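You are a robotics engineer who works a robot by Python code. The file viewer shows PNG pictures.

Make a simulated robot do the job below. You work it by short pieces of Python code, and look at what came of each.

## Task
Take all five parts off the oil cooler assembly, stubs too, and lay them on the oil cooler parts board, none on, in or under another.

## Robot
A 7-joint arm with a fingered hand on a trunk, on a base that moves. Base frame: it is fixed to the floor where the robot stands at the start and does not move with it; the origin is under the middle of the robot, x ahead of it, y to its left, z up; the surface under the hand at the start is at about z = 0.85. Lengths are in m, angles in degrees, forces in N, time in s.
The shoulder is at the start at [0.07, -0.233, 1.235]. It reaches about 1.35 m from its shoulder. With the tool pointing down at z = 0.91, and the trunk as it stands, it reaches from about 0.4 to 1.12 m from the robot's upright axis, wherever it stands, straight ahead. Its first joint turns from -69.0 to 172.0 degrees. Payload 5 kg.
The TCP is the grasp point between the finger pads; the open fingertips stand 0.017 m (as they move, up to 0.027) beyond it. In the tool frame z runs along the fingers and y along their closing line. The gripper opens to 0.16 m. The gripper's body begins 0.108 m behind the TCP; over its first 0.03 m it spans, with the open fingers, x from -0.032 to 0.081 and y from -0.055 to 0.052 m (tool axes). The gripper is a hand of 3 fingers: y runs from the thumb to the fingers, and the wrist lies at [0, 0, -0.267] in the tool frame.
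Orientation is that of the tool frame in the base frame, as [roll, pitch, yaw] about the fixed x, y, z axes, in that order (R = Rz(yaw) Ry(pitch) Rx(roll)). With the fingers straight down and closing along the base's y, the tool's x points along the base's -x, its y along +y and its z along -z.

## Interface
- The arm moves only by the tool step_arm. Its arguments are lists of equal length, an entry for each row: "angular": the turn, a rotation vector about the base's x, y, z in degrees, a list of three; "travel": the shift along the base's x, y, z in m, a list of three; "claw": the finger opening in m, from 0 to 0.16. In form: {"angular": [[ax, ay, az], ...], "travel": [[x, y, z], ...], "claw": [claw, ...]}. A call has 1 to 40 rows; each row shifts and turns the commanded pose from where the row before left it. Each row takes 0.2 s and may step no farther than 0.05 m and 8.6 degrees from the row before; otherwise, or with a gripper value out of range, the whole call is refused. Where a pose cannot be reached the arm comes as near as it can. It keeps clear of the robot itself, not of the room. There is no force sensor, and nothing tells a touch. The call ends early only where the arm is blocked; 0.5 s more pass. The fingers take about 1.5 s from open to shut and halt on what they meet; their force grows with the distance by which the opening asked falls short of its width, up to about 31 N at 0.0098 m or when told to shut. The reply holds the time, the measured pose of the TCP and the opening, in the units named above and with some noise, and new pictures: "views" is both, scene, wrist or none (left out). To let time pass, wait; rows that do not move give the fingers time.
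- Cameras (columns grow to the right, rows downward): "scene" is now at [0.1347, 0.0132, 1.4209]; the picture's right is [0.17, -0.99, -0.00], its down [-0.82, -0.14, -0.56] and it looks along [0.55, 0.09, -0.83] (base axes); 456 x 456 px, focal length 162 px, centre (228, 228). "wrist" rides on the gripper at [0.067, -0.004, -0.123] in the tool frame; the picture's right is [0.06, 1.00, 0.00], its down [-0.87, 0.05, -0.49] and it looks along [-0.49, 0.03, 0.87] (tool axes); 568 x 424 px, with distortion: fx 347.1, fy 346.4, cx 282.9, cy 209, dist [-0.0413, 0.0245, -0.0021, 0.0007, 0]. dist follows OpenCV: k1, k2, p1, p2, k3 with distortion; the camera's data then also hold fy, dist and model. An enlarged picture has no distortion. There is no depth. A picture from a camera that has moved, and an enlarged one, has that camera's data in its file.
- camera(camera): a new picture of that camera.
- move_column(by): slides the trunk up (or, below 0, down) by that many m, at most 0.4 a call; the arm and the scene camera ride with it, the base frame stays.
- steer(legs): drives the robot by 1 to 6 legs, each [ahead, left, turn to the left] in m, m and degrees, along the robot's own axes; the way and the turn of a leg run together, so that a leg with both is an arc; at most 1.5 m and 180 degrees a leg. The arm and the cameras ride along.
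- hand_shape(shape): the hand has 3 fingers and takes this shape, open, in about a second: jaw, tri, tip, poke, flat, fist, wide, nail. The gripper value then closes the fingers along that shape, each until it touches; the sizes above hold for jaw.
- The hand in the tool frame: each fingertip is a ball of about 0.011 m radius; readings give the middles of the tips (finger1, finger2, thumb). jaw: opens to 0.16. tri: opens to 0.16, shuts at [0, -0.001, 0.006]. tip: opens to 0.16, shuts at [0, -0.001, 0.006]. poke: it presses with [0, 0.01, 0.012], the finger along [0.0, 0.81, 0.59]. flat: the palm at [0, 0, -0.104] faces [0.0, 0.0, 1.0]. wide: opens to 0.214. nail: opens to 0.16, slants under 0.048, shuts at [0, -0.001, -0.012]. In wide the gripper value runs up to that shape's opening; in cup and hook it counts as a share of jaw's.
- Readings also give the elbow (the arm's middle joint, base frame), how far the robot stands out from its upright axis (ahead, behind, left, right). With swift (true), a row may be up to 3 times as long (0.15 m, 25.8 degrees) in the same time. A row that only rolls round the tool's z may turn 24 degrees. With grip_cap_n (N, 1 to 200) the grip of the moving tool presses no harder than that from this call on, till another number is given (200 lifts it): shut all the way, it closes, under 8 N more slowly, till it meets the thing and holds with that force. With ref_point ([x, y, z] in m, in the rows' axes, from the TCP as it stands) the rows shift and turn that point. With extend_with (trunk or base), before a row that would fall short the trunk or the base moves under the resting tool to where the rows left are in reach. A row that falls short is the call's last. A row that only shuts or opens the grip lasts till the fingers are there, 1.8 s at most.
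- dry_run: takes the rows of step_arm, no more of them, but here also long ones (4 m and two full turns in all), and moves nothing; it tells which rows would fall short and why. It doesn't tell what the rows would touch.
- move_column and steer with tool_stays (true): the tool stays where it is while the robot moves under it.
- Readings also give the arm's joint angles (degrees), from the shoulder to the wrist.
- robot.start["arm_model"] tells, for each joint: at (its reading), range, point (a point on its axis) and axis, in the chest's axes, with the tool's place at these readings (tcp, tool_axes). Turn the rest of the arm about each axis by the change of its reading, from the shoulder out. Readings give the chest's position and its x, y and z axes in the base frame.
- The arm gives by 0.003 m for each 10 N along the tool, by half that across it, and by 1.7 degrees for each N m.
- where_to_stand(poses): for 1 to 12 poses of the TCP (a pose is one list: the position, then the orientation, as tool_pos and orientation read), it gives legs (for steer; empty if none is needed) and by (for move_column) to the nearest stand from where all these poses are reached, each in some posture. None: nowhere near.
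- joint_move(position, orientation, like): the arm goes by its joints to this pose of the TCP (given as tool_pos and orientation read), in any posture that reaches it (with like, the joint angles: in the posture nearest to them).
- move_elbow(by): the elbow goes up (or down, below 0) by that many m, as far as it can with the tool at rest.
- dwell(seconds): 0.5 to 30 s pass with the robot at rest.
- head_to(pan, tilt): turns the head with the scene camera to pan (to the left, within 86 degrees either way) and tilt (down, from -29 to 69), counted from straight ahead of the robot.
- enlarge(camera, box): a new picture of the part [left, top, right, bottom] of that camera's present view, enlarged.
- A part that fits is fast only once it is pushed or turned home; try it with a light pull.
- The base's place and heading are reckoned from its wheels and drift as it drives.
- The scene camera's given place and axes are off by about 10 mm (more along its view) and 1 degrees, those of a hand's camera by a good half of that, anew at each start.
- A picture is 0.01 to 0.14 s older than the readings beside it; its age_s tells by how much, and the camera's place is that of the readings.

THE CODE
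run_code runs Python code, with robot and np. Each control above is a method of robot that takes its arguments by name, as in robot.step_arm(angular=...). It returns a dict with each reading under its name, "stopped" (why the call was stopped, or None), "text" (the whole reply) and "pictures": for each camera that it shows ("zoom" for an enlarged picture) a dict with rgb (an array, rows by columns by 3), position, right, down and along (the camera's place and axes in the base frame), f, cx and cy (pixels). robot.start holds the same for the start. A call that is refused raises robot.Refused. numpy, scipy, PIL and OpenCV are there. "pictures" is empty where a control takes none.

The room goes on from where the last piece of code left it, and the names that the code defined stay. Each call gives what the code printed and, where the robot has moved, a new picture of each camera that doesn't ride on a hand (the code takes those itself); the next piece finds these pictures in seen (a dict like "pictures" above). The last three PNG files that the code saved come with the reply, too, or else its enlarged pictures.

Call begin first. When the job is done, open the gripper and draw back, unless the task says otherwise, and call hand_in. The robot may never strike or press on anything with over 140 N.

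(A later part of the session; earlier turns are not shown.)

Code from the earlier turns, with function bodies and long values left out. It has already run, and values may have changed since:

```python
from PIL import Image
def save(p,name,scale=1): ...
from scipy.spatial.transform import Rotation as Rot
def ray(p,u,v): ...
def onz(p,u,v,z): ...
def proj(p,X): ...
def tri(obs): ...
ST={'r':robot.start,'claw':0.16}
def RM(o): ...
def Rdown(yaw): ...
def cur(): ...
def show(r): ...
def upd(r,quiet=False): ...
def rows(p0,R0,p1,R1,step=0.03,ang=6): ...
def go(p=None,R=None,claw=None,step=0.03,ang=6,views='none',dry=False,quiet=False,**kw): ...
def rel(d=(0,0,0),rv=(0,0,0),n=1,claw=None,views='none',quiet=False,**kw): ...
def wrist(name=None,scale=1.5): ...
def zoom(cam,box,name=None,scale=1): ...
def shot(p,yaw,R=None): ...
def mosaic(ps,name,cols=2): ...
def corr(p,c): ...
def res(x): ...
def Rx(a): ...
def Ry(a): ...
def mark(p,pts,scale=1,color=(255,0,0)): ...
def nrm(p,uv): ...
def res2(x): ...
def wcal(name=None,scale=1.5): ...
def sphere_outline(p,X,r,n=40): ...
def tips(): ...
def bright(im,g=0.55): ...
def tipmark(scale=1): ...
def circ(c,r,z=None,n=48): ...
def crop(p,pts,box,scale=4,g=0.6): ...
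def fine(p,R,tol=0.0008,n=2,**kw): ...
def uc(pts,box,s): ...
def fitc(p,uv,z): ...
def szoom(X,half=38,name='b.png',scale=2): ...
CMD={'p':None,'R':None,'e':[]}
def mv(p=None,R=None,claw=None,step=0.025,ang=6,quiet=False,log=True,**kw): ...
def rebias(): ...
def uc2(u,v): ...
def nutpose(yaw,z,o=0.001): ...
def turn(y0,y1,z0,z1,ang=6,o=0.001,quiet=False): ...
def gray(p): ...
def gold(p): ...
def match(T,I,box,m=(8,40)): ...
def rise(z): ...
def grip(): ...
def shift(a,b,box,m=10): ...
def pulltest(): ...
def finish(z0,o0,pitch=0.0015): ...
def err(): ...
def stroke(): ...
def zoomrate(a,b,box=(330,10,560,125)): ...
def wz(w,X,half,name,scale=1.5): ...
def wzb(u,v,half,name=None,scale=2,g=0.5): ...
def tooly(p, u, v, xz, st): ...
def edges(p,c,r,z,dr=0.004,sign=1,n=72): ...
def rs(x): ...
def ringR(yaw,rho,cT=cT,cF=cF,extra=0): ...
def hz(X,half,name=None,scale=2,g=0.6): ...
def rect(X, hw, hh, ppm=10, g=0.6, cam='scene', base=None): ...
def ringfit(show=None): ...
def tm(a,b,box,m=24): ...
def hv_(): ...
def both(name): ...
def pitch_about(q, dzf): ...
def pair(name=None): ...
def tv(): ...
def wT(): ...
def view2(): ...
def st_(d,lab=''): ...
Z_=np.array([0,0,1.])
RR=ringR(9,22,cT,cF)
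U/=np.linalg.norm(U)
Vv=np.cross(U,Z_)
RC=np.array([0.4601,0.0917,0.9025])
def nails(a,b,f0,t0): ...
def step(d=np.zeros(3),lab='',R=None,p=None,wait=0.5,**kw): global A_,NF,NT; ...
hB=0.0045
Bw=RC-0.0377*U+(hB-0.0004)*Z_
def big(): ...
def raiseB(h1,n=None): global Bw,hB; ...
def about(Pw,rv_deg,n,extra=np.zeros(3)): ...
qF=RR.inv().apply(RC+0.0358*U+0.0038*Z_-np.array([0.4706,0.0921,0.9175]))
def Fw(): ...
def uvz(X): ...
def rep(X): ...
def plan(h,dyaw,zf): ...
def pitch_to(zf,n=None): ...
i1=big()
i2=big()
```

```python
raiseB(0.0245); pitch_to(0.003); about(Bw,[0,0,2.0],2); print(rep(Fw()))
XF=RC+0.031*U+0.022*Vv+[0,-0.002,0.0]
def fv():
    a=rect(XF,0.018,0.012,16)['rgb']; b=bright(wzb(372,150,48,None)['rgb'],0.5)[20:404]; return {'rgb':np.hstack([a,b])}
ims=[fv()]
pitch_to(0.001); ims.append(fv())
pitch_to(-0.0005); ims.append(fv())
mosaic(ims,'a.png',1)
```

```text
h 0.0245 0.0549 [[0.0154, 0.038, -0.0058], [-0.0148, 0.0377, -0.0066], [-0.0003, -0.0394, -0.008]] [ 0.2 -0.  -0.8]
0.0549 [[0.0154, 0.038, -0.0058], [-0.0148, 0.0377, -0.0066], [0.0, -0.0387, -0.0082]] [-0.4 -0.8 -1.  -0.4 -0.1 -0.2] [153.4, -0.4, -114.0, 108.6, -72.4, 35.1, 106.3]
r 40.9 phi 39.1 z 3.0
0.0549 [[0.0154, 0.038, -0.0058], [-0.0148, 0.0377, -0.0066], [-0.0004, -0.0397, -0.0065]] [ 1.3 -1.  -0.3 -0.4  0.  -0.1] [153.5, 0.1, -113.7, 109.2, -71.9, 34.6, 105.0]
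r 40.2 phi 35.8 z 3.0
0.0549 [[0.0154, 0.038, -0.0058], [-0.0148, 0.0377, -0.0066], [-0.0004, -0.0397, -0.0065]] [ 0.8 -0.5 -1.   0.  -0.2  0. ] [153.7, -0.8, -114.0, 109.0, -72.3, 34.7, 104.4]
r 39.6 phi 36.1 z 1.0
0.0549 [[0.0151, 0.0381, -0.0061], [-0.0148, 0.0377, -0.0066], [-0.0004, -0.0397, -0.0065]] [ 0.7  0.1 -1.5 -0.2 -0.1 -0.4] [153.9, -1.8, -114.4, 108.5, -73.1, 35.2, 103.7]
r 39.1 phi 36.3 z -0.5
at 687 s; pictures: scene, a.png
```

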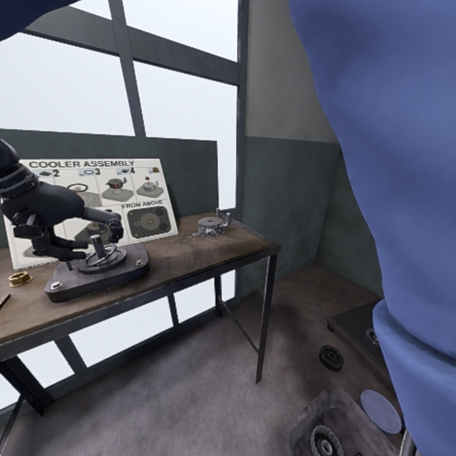

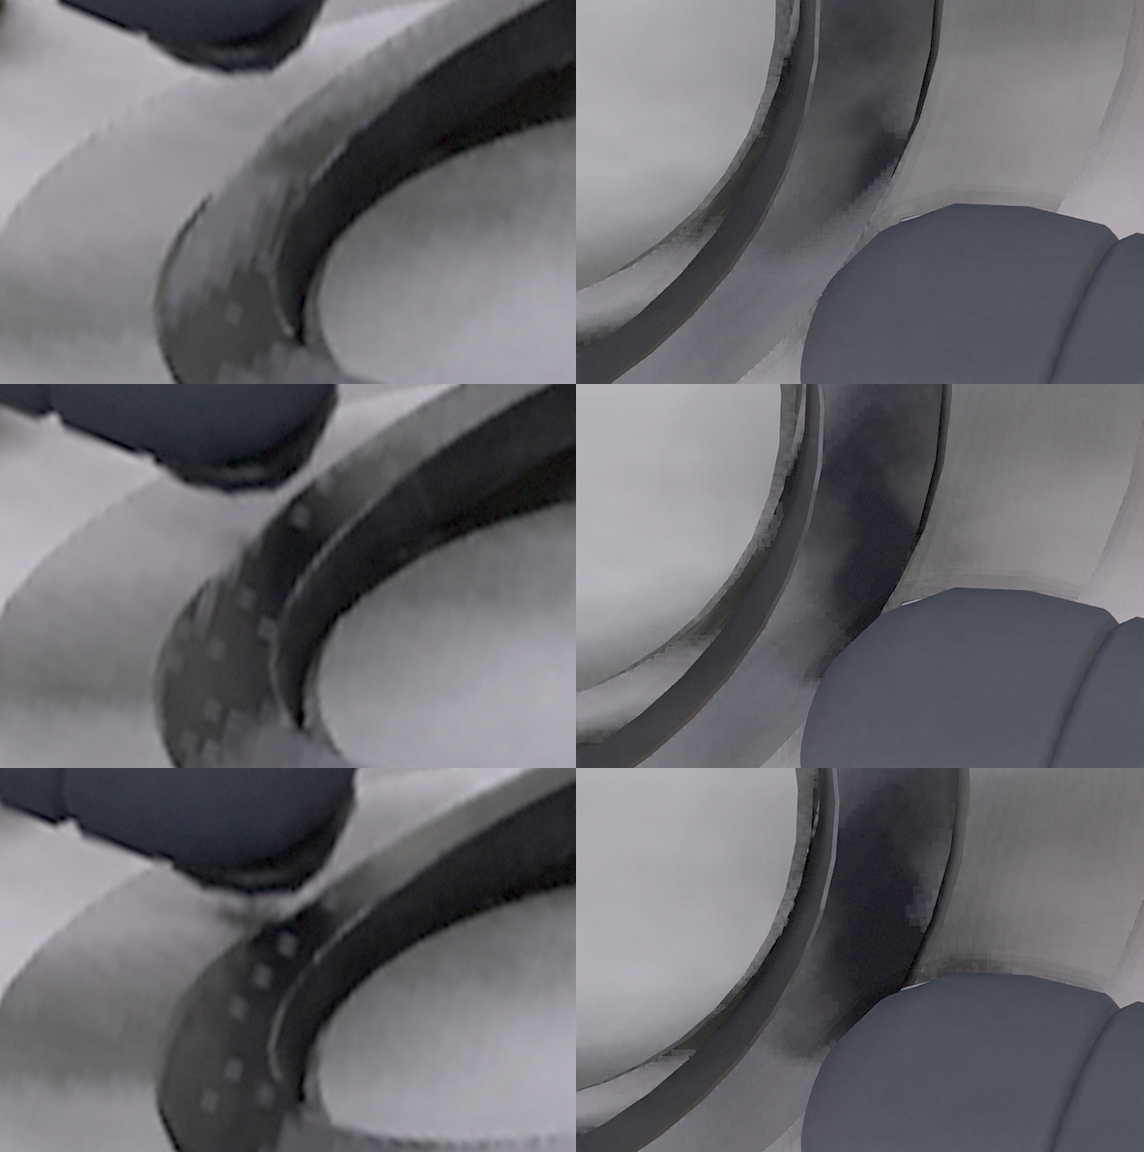

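```python
save(big(),'a.png'); save({'rgb':bright(wzb(283,170,150,None)['rgb'],0.6)},'b.png',2)
```

```text
at 687 s; pictures: a.png, b.png
```

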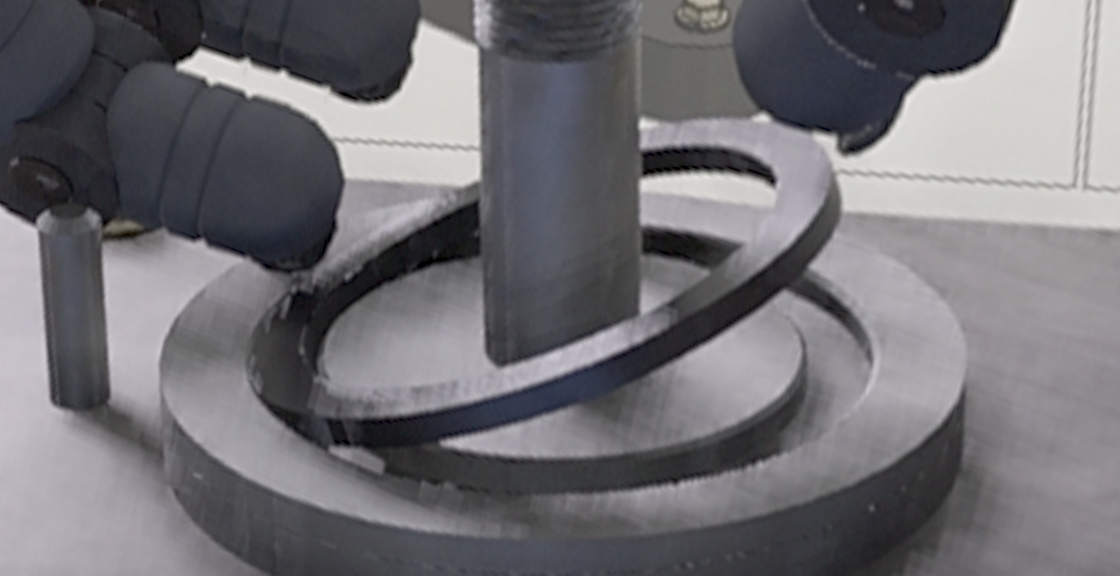

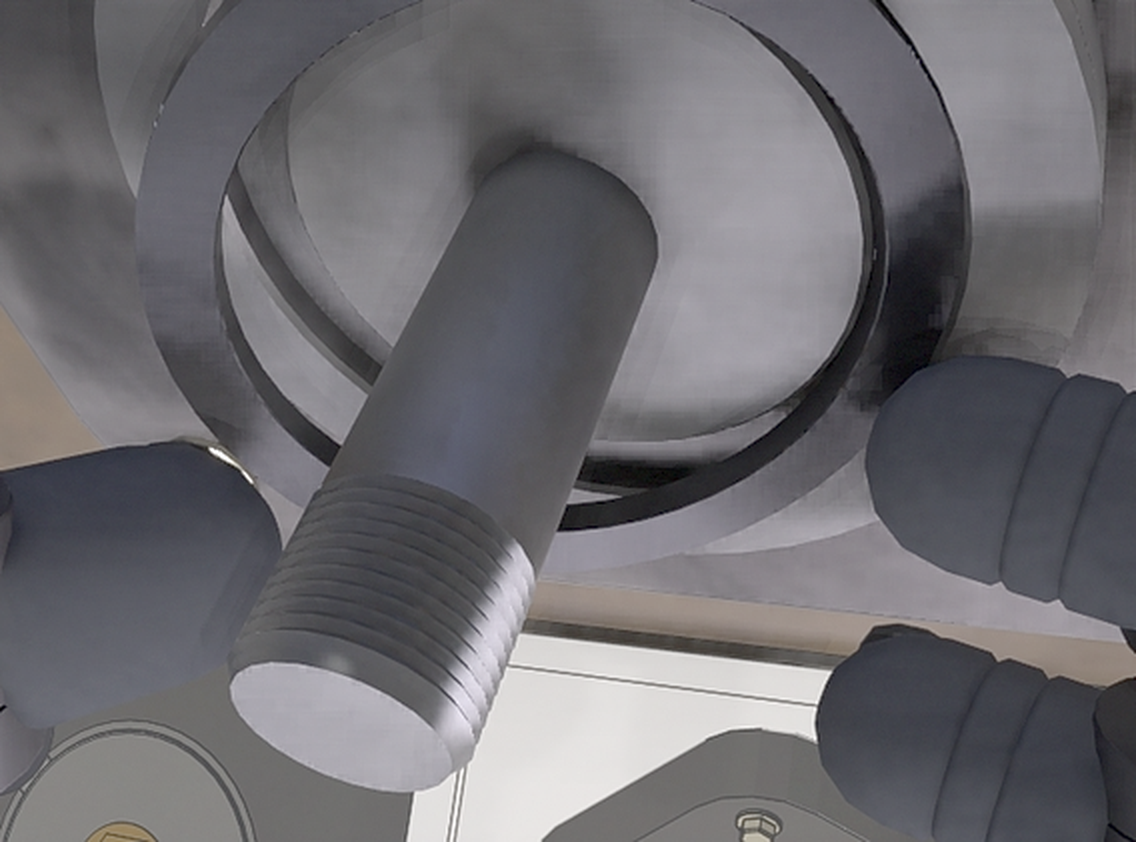

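```python
ims=[]
pitch_to(0.0025); ims.append(big())
about(Bw,[0,0,-4.0],4); ims.append(big())
pitch_to(-0.0005); ims.append(big())
mosaic([{'rgb':x['rgb'][90:510]} for x in ims],'a.png',1); save(fv(),'b.png')
```

```text
0.0549 [[0.0151, 0.0381, -0.0061], [-0.0148, 0.0377, -0.0066], [0.001, -0.0399, -0.0069]] [ 0.8 -0.4  0.4 -0.5 -0.4 -0.2] [153.5, -0.2, -113.6, 109.3, -72.2, 34.3, 105.0]
r 40.1 phi 35.9 z 2.5
0.0549 [[0.0151, 0.0381, -0.0061], [-0.0148, 0.0377, -0.0066], [0.001, -0.0399, -0.0069]] [-0.9 -1.5 -1.2 -0.4 -0.   0. ] [153.1, -1.1, -114.1, 107.8, -73.7, 35.8, 106.9]
0.0549 [[0.0151, 0.0381, -0.0061], [-0.0148, 0.0377, -0.0066], [-0.0007, -0.0401, -0.007]] [ 0.5 -0.9 -0.8 -0.3 -0.1 -0.1] [153.4, -2.8, -114.8, 107.0, -74.8, 36.6, 105.4]
r 40.6 phi 42.9 z -0.5
at 691 s; pictures: scene, a.png, b.png
```

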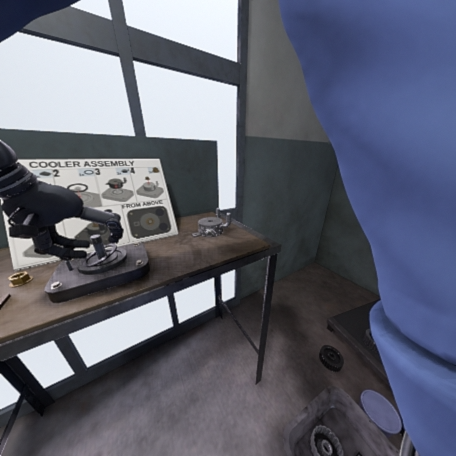

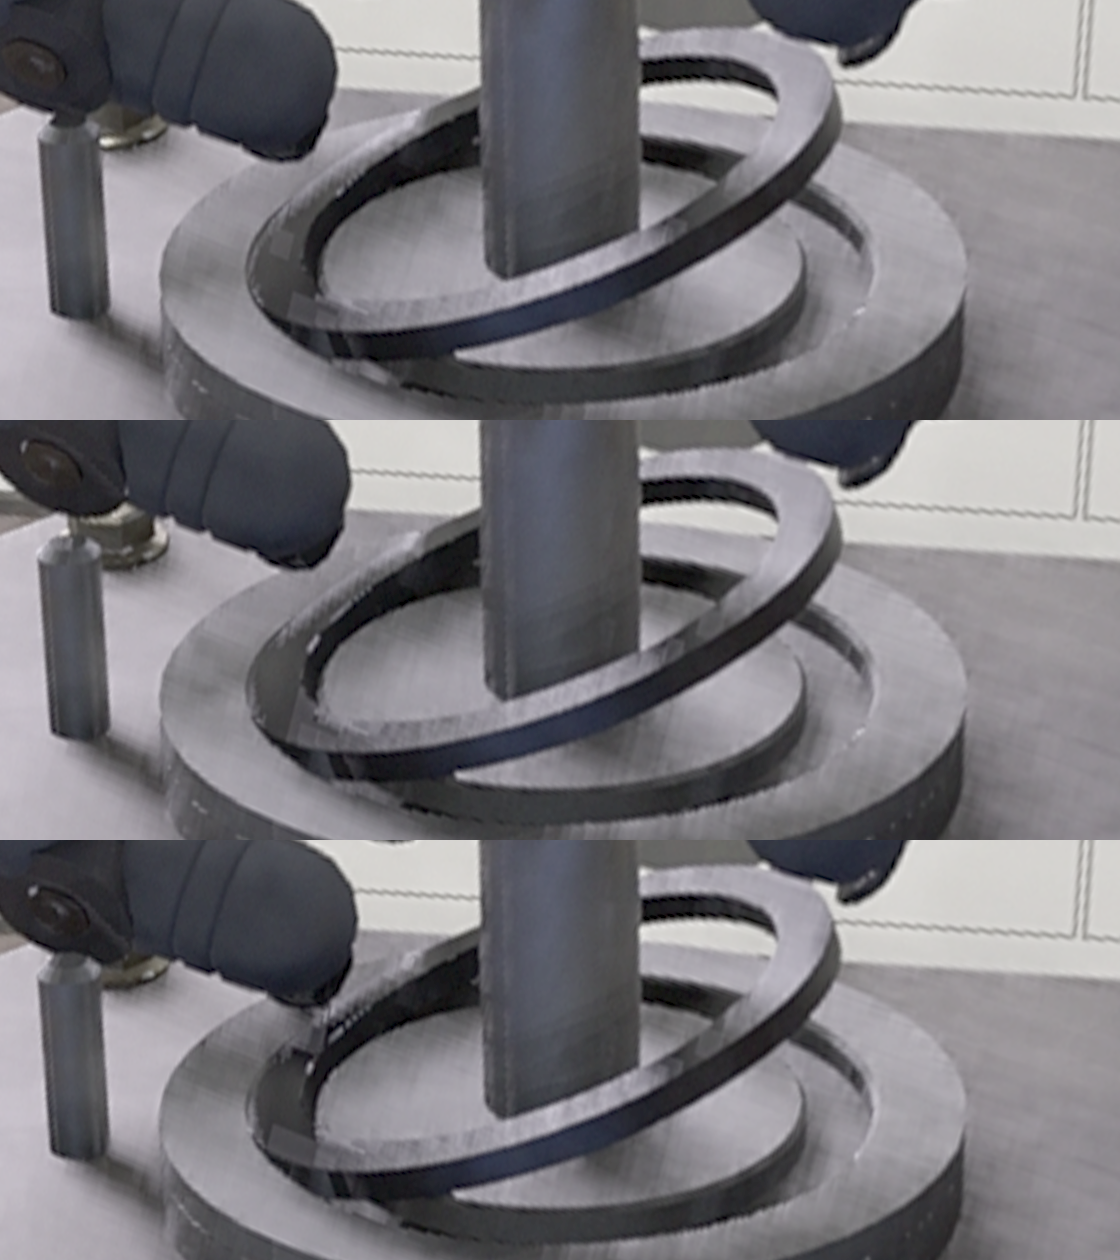

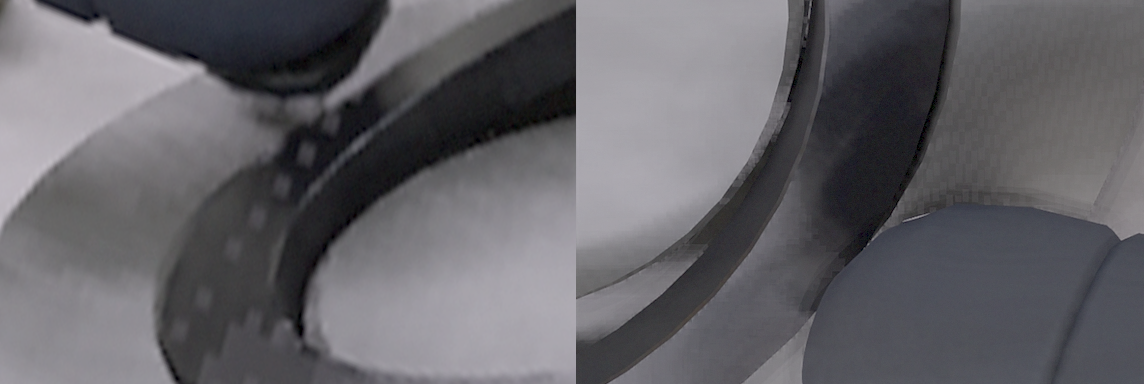

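```python
pitch_to(-0.002); f1=fv()
mv(claw=0.051,log=False,grip_cap_n=6); r=upd(robot.dwell(seconds=1.0)); print(r['fingertips'])
mosaic([f1,fv()],'b.png',1); save(big(),'a.png')
```

```text
0.0549 [[0.0147, 0.0373, -0.0068], [-0.0148, 0.0377, -0.0066], [-0.0006, -0.0405, -0.0073]] [ 0.5 -0.3 -0.5 -0.  -0.1 -0.1] [155.0, -4.1, -116.7, 106.9, -72.8, 37.8, 105.3]
r 40.1 phi 43.2 z -2.0
t 693.1 cmd [0.4839 0.0953 0.9247] err mm [ 0.4 -0.5 -0.6] deg [-0.02 -0.08 -0.06] open 0.0545 q [155.0, -4.1, -116.7, 106.9, -72.8, 37.8, 105.3]
t 694.1 pos [0.4844, 0.0948, 0.9241] ori [-162.5, 24.6, 173.5] open 0.0545 q [155.0, -4.1, -116.7, 106.9, -72.8, 37.8, 105.3] stopped None
[[0.0151, 0.0378, -0.0076], [-0.0148, 0.0341, -0.0087], [0.0002, -0.0385, -0.0067]]
at 694 s; pictures: scene, b.png, a.png
```

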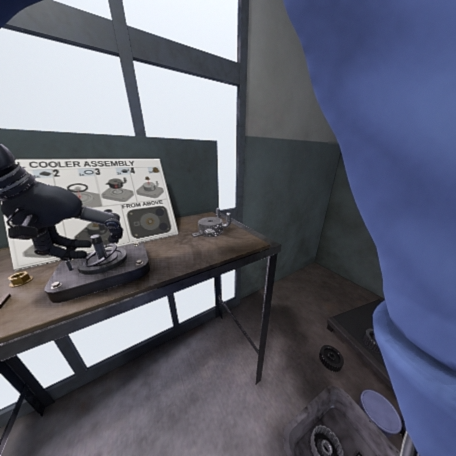

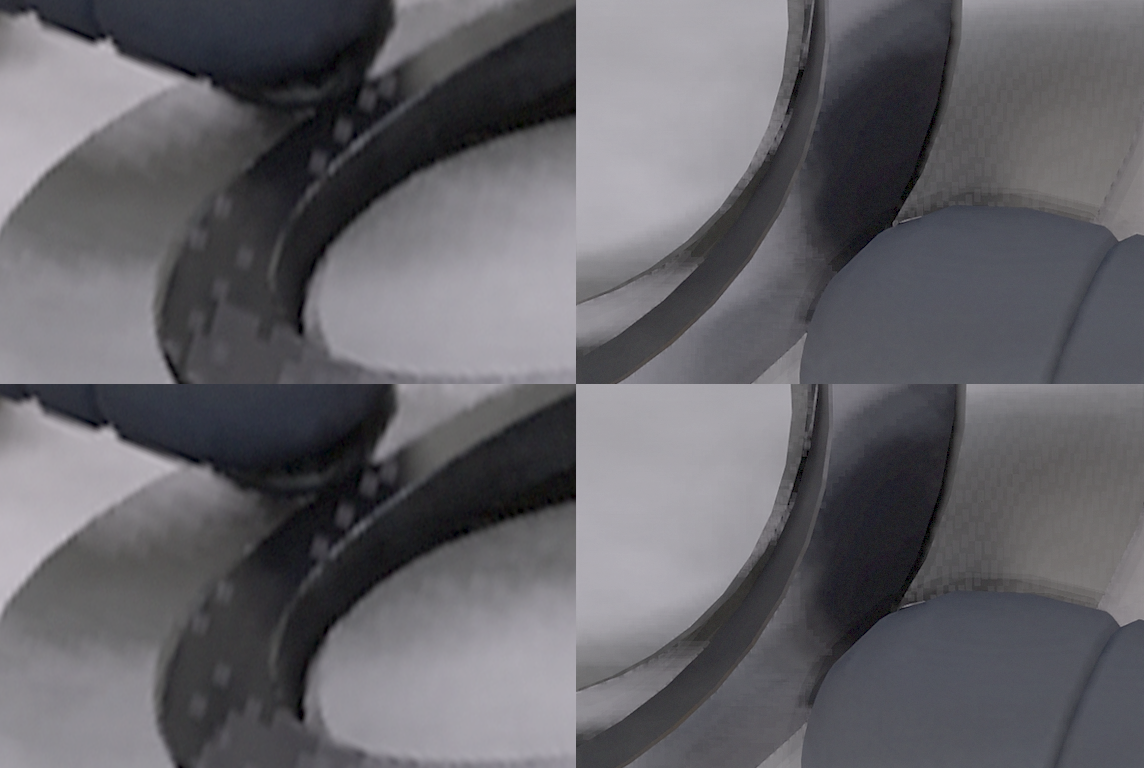

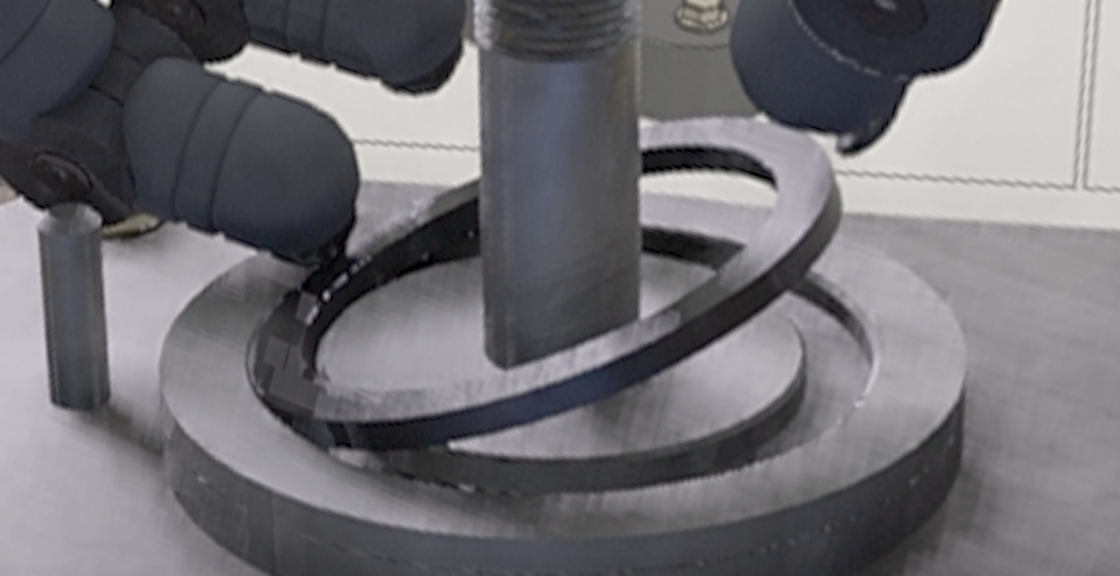

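```python
ch=Fw()-Bw; ch/=np.linalg.norm(ch); ims=[]
def stp(d,lab=''):
    global Bw
    mv(CMD['p']+d,step=0.0007,log=False,quiet=True); Bw=Bw+d; r=upd(robot.dwell(seconds=0.5),True); print(lab,r['opening'],r['fingertips'],np.round(err()[:3]*1000,1)); ims.append(big()); return r
stp(-0.001*ch*[1,1,0],'shift')
for i in range(3):
    r=stp(0.0015*Z_,'up')
mosaic([{'rgb':x['rgb'][90:490]} for x in ims],'a.png',1)
```

```text
shift 0.0545 [[0.0151, 0.0378, -0.0076], [-0.0148, 0.0341, -0.0087], [0.0, -0.0398, -0.0083]] [-1.2  0.1 -0.3]
up 0.054 [[0.0151, 0.0378, -0.0076], [-0.0148, 0.0341, -0.0087], [0.0, -0.0398, -0.0083]] [-0.3  0.5 -1.9]
up 0.054 [[0.0163, 0.0392, -0.0066], [-0.0148, 0.0341, -0.0087], [0.0, -0.0398, -0.0083]] [-0.3  0.1 -1.5]
up 0.054 [[0.0163, 0.0392, -0.0066], [-0.0148, 0.0341, -0.0087], [0.0, -0.0398, -0.0083]] [ 0.6  0.4 -0.9]
at 699 s; pictures: scene, a.png
```

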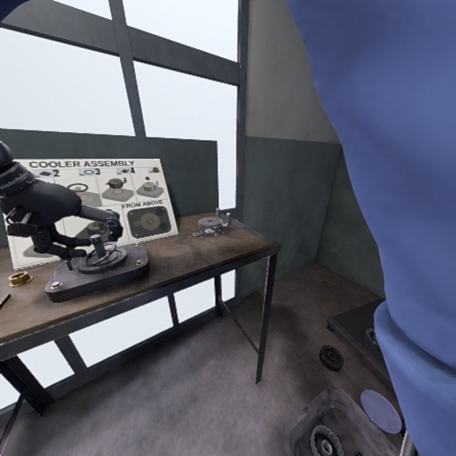

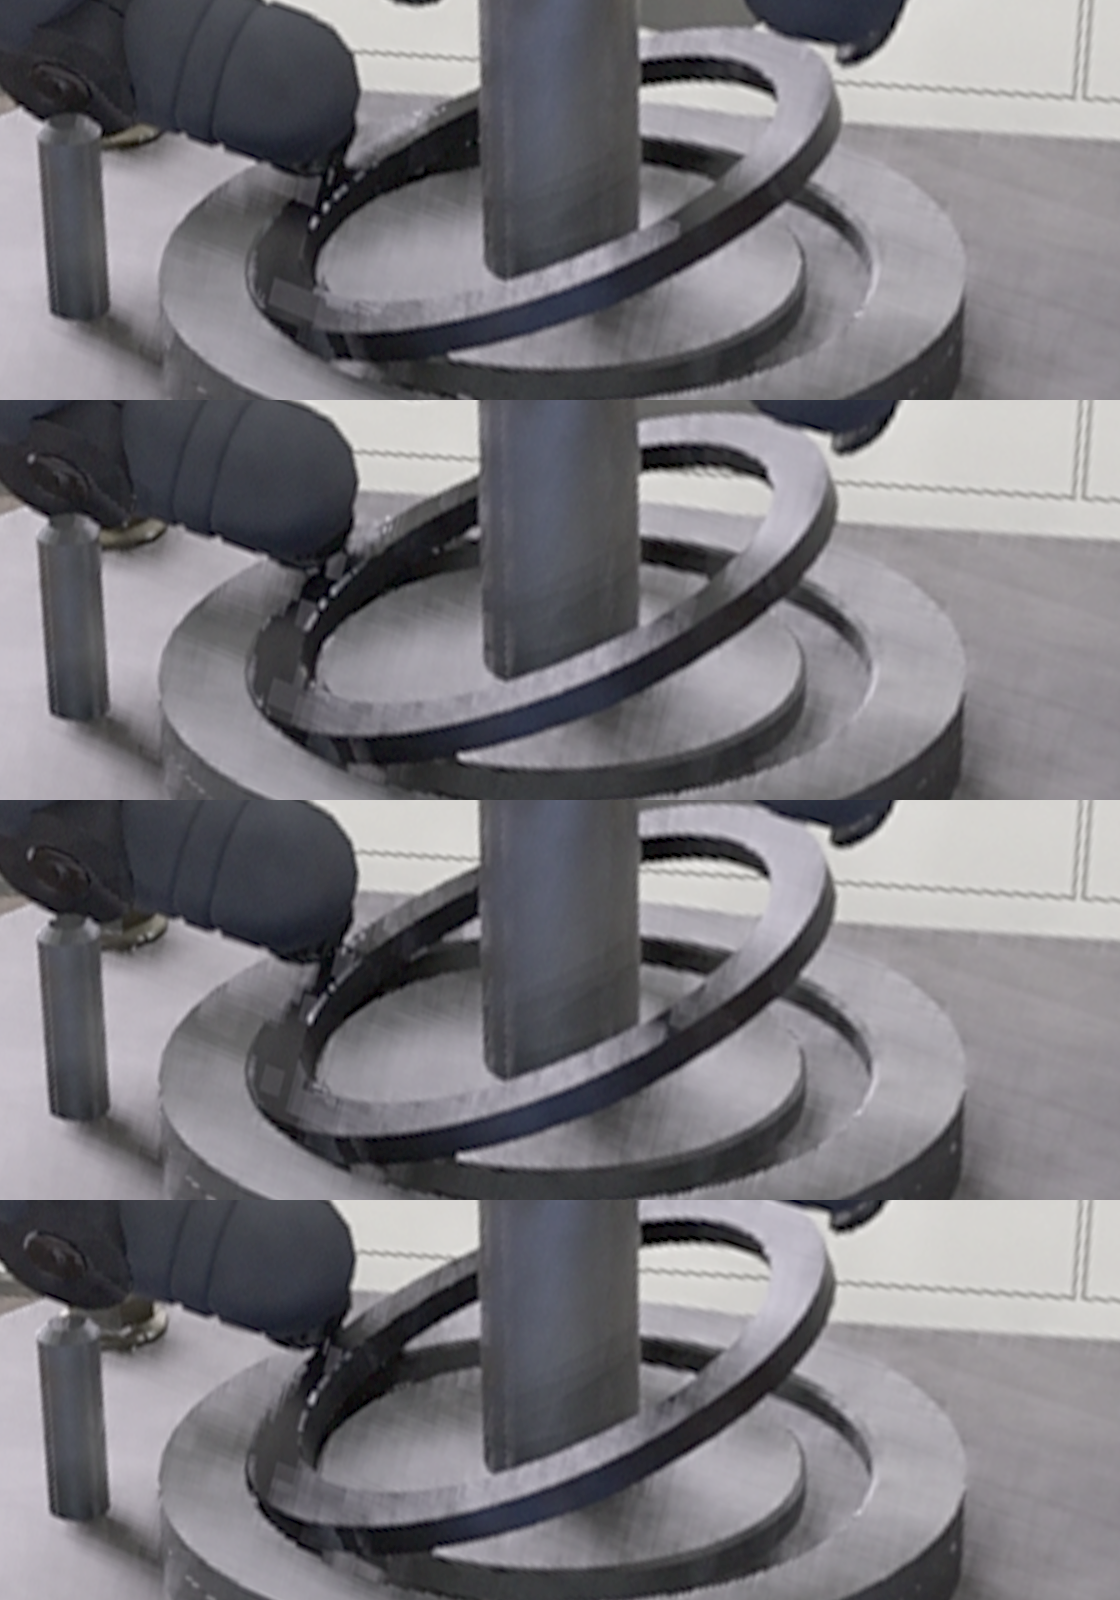

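```python
print(cur(), CMD, ST, Bw)
```

```text
(array([0.4845, 0.0948, 0.9283]), Rotation.from_matrix(array([[-0.9025,  0.2357,  0.3605],
                            [ 0.1044,  0.9317, -0.3478],
                            [-0.4179, -0.2762, -0.8655]]))) {'p': array([0.4839, 0.0944, 0.9292]), 'R': Rotation.from_matrix(array([[-0.9039,  0.2326,  0.359 ],
                            [ 0.1037,  0.9334, -0.3436],
                            [-0.415 , -0.2734, -0.8678]])), 'e': [array([ 0.0006, -0.0005,  0.0001, -0.4743, -0.1828, -0.1515]), array([-0.0008,  0.0009, -0.0006, -0.3603, -0.2647, -0.1344]), array([-0.0004, -0.0004, -0.0004, -0.3603, -0.2647, -0.1344]), array([ 0.0003, -0.0014,  0.0006, -0.3603, -0.2647, -0.1344]), array([-0.0001, -0.0009, -0.001 , -0.3337, -0.1579, -0.2601])]} {'r': {'stopped': None, 'text': 'clock: 699.2\ntool_pos: [0.4845, 0.0948, 0.9283]\norientation: [-162.3, 24.7, 173.4]\nopening: 0.054\nshape: nail\nfingertips: [[0.0163, 0.0392, -0.0066], [-0.0148, 0.0341, -0.0087], [0.0, -0.0398, -0.0083]]\njoint angles: [155.3, -4.1, -116.7, 106.7, -73.1, 38.1, 104.9]\nelbow: [0.178, -0.1618, 1.3864]\ntrunk travel left (down, up): [-0.276, 0.664]\nrobot x, y, heading: [-0.1404, -0.0003, -0.1]\nstands out: [0.661, 0.28, 0.28, 0.308]\nchest position: [-0.1368, -0.0013, 0.8868]\nchest axes: [[1.0, -0.0005, -0.0031], [0.0005, 1.0, 0.0009], [0.0031, -0.0009, 1.0]]\nhead pan, tilt: [-25.1, 22.0]', 'clock': 699.2, 'tool_pos': [0.4845, 0.0948, 0.9283], 'orientation': [-162.3, 24.7, 173.4], 'opening': 0.054, 'shape': 'nail', 'fingertips': [[0.0163, 0.0392, -0.0066], [-0.0148, 0.0341, -0.0087], [0.0, -0.0398, -0.0083]], 'joint angles': [155.3, -4.1, -116.7, 106.7, -73.1, 38.1, 104.9], 'elbow': [0.178, -0.1618, 1.3864], 'trunk travel left (down, up)': [-0.276, 0.664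], 'robot x, y, heading': [-0.1404, -0.0003, -0.1], 'stands out': [0.661, 0.28, 0.28, 0.308], 'chest position': [-0.1368, -0.0013, 0.8868], 'chest axes': [[1.0, -0.0005, -0.0031], [0.0005, 1.0, 0.0009], [0.0031, -0.0009, 1.0]], 'head pan, tilt': [-25.1, 22.0], 'pictures': {}}, 'claw': 0.051} [0.4713 0.0589 0.9311]
at 699 s; pictures: none, as the robot has not moved
```

```python
ims=[big()]
mosaic(ims,'a.png',1)
w=wcal('b.png',1.5)
save(rect(RC+np.array([0,0,0.03]),0.09,0.07,5),'c.png',1)
```

```text
at 699 s; pictures: a.png, b.png, c.png
```

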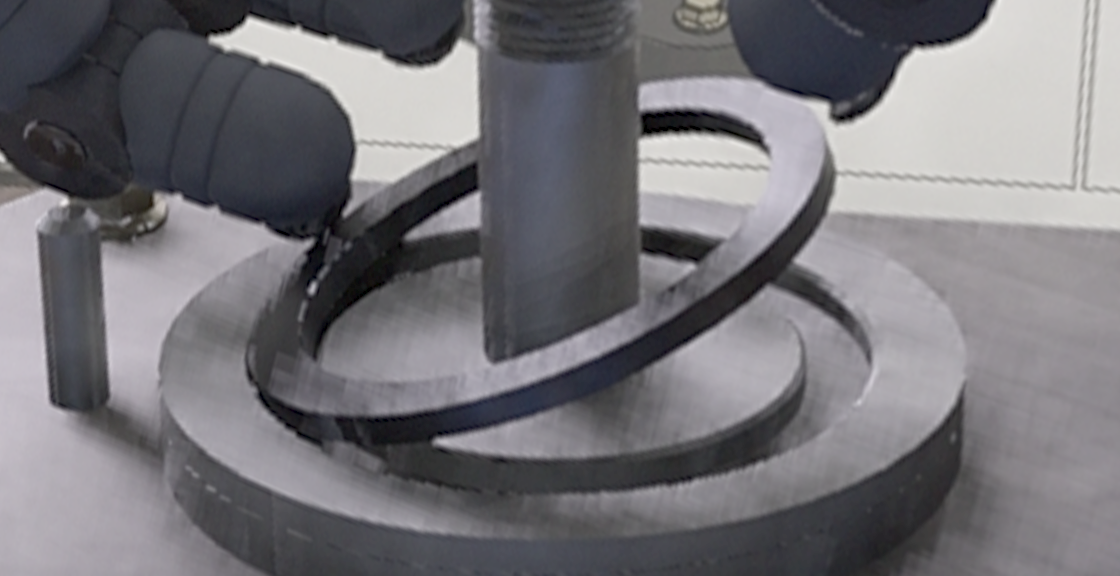

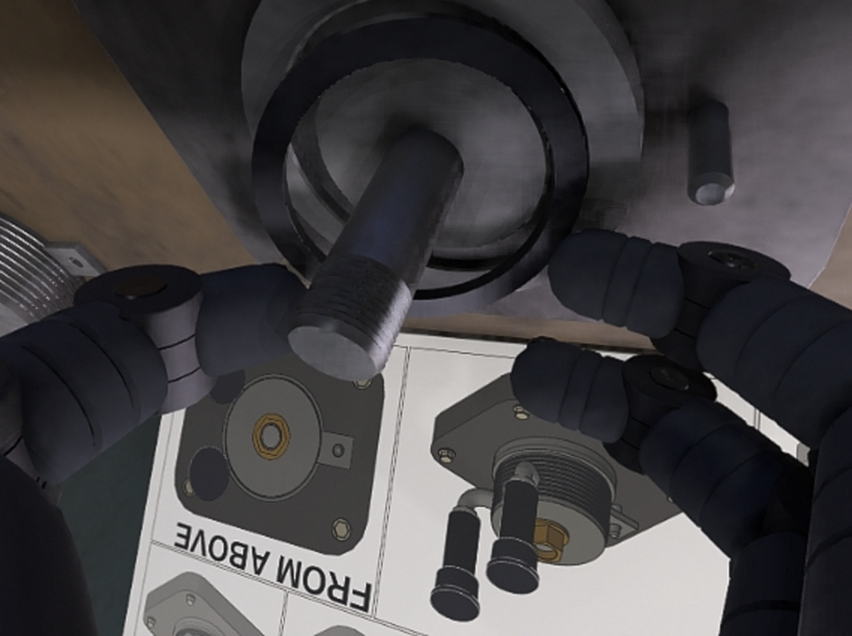

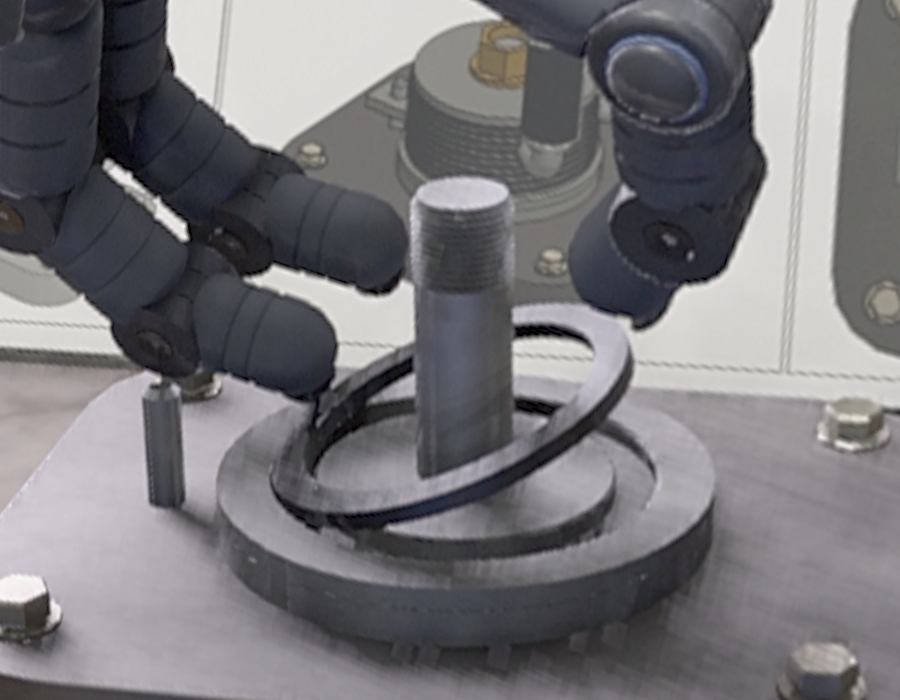

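```python
ims=[]
for i in range(3): stp(0.0015*Z_,i)
mosaic(ims,'a.png',1)
```

```text
0 0.054 [[0.0163, 0.0392, -0.0066], [-0.0148, 0.0341, -0.0087], [0.0, -0.0398, -0.0083]] [ 0.6 -0.1 -2.2]
1 0.054 [[0.0163, 0.0392, -0.0066], [-0.0148, 0.0341, -0.0087], [0.0, -0.0398, -0.0083]] [ 1.2  0.  -1.3]
2 0.054 [[0.0163, 0.0392, -0.0066], [-0.0148, 0.0341, -0.0087], [0.0, -0.0398, -0.0083]] [ 0.1 -0.6 -0.5]
at 704 s; pictures: scene, a.png
```

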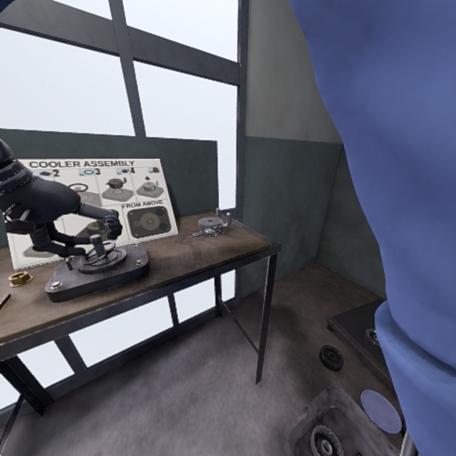

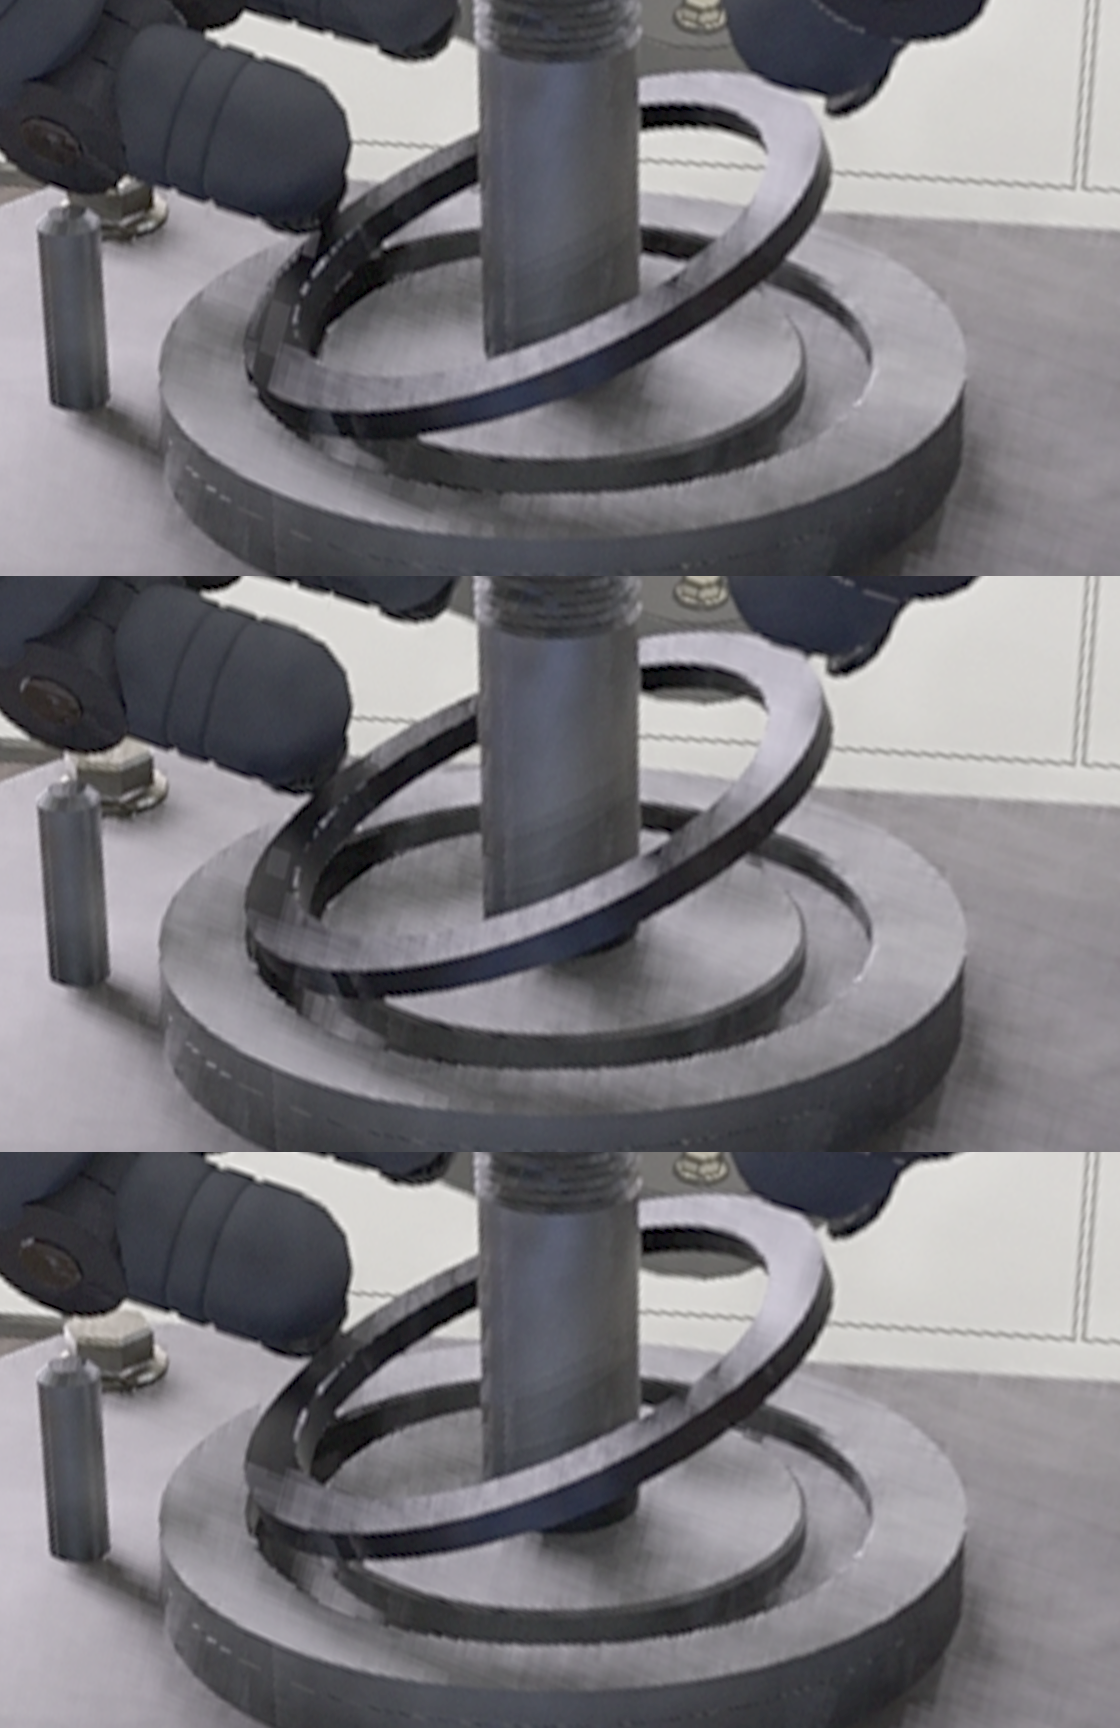

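```python
w0=w
w1=wcal()
ims=[]
stp(0.004*Z_,'up')
w2=wcal()
mosaic([{'rgb':bright(np.asarray(x['rgb']).astype(np.uint8),0.55)} for x in (w0,w1,w2)],'b.png',2)
mosaic(ims,'a.png',1)
```

```text
up 0.054 [[0.0163, 0.0392, -0.0066], [-0.0148, 0.0341, -0.0087], [0.0, -0.0398, -0.0083]] [ 0.8  1.1 -1.4]
at 706 s; pictures: scene, b.png, a.png
```

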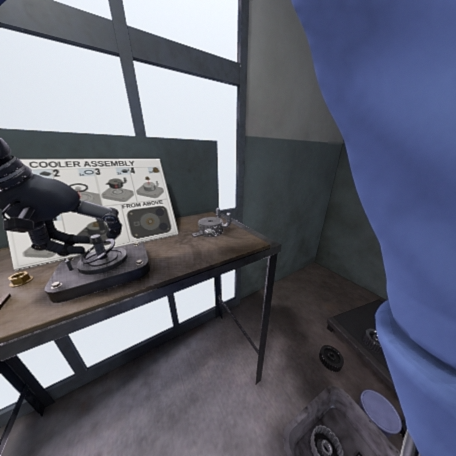

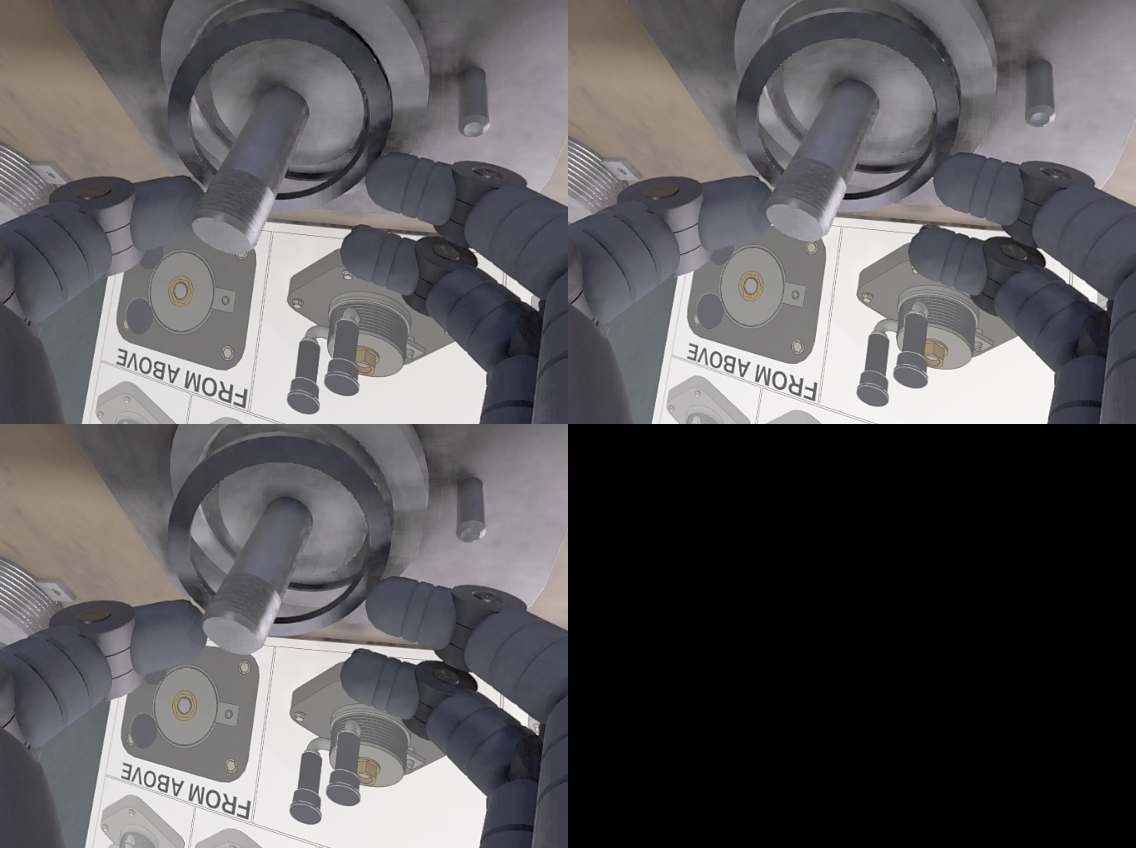

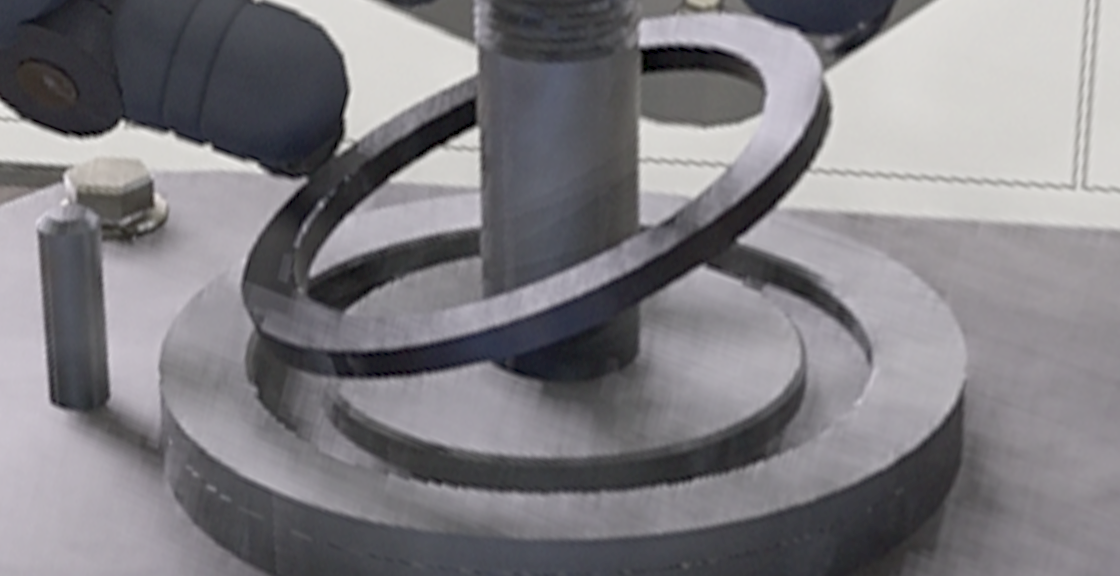

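```python
Image.fromarray(bright(np.asarray(w2['rgb']).astype(np.uint8),0.5)[0:240,140:420]).resize((1120,960),Image.BICUBIC).save('a.png')
sz=szoom(RC+np.array([0,0,0.02]),24,'b.png',2)
print(np.asarray(sz['rgb']).shape)
d=robot.dry_run(angular=[[0,0,0]]*2,travel=[[0,0,0.075],[0.02,-0.2,0]],claw=[0.051]*2); print(d['text'])
```

```text
(456, 456, 3)
every row is in reach
fingertips at the last pose, as now bent (base frame): [[0.497, -0.065, 1.001], [0.523, -0.073, 1.016], [0.492, -0.139, 1.03]]
at 706 s; pictures: scene, a.png, b.png
```

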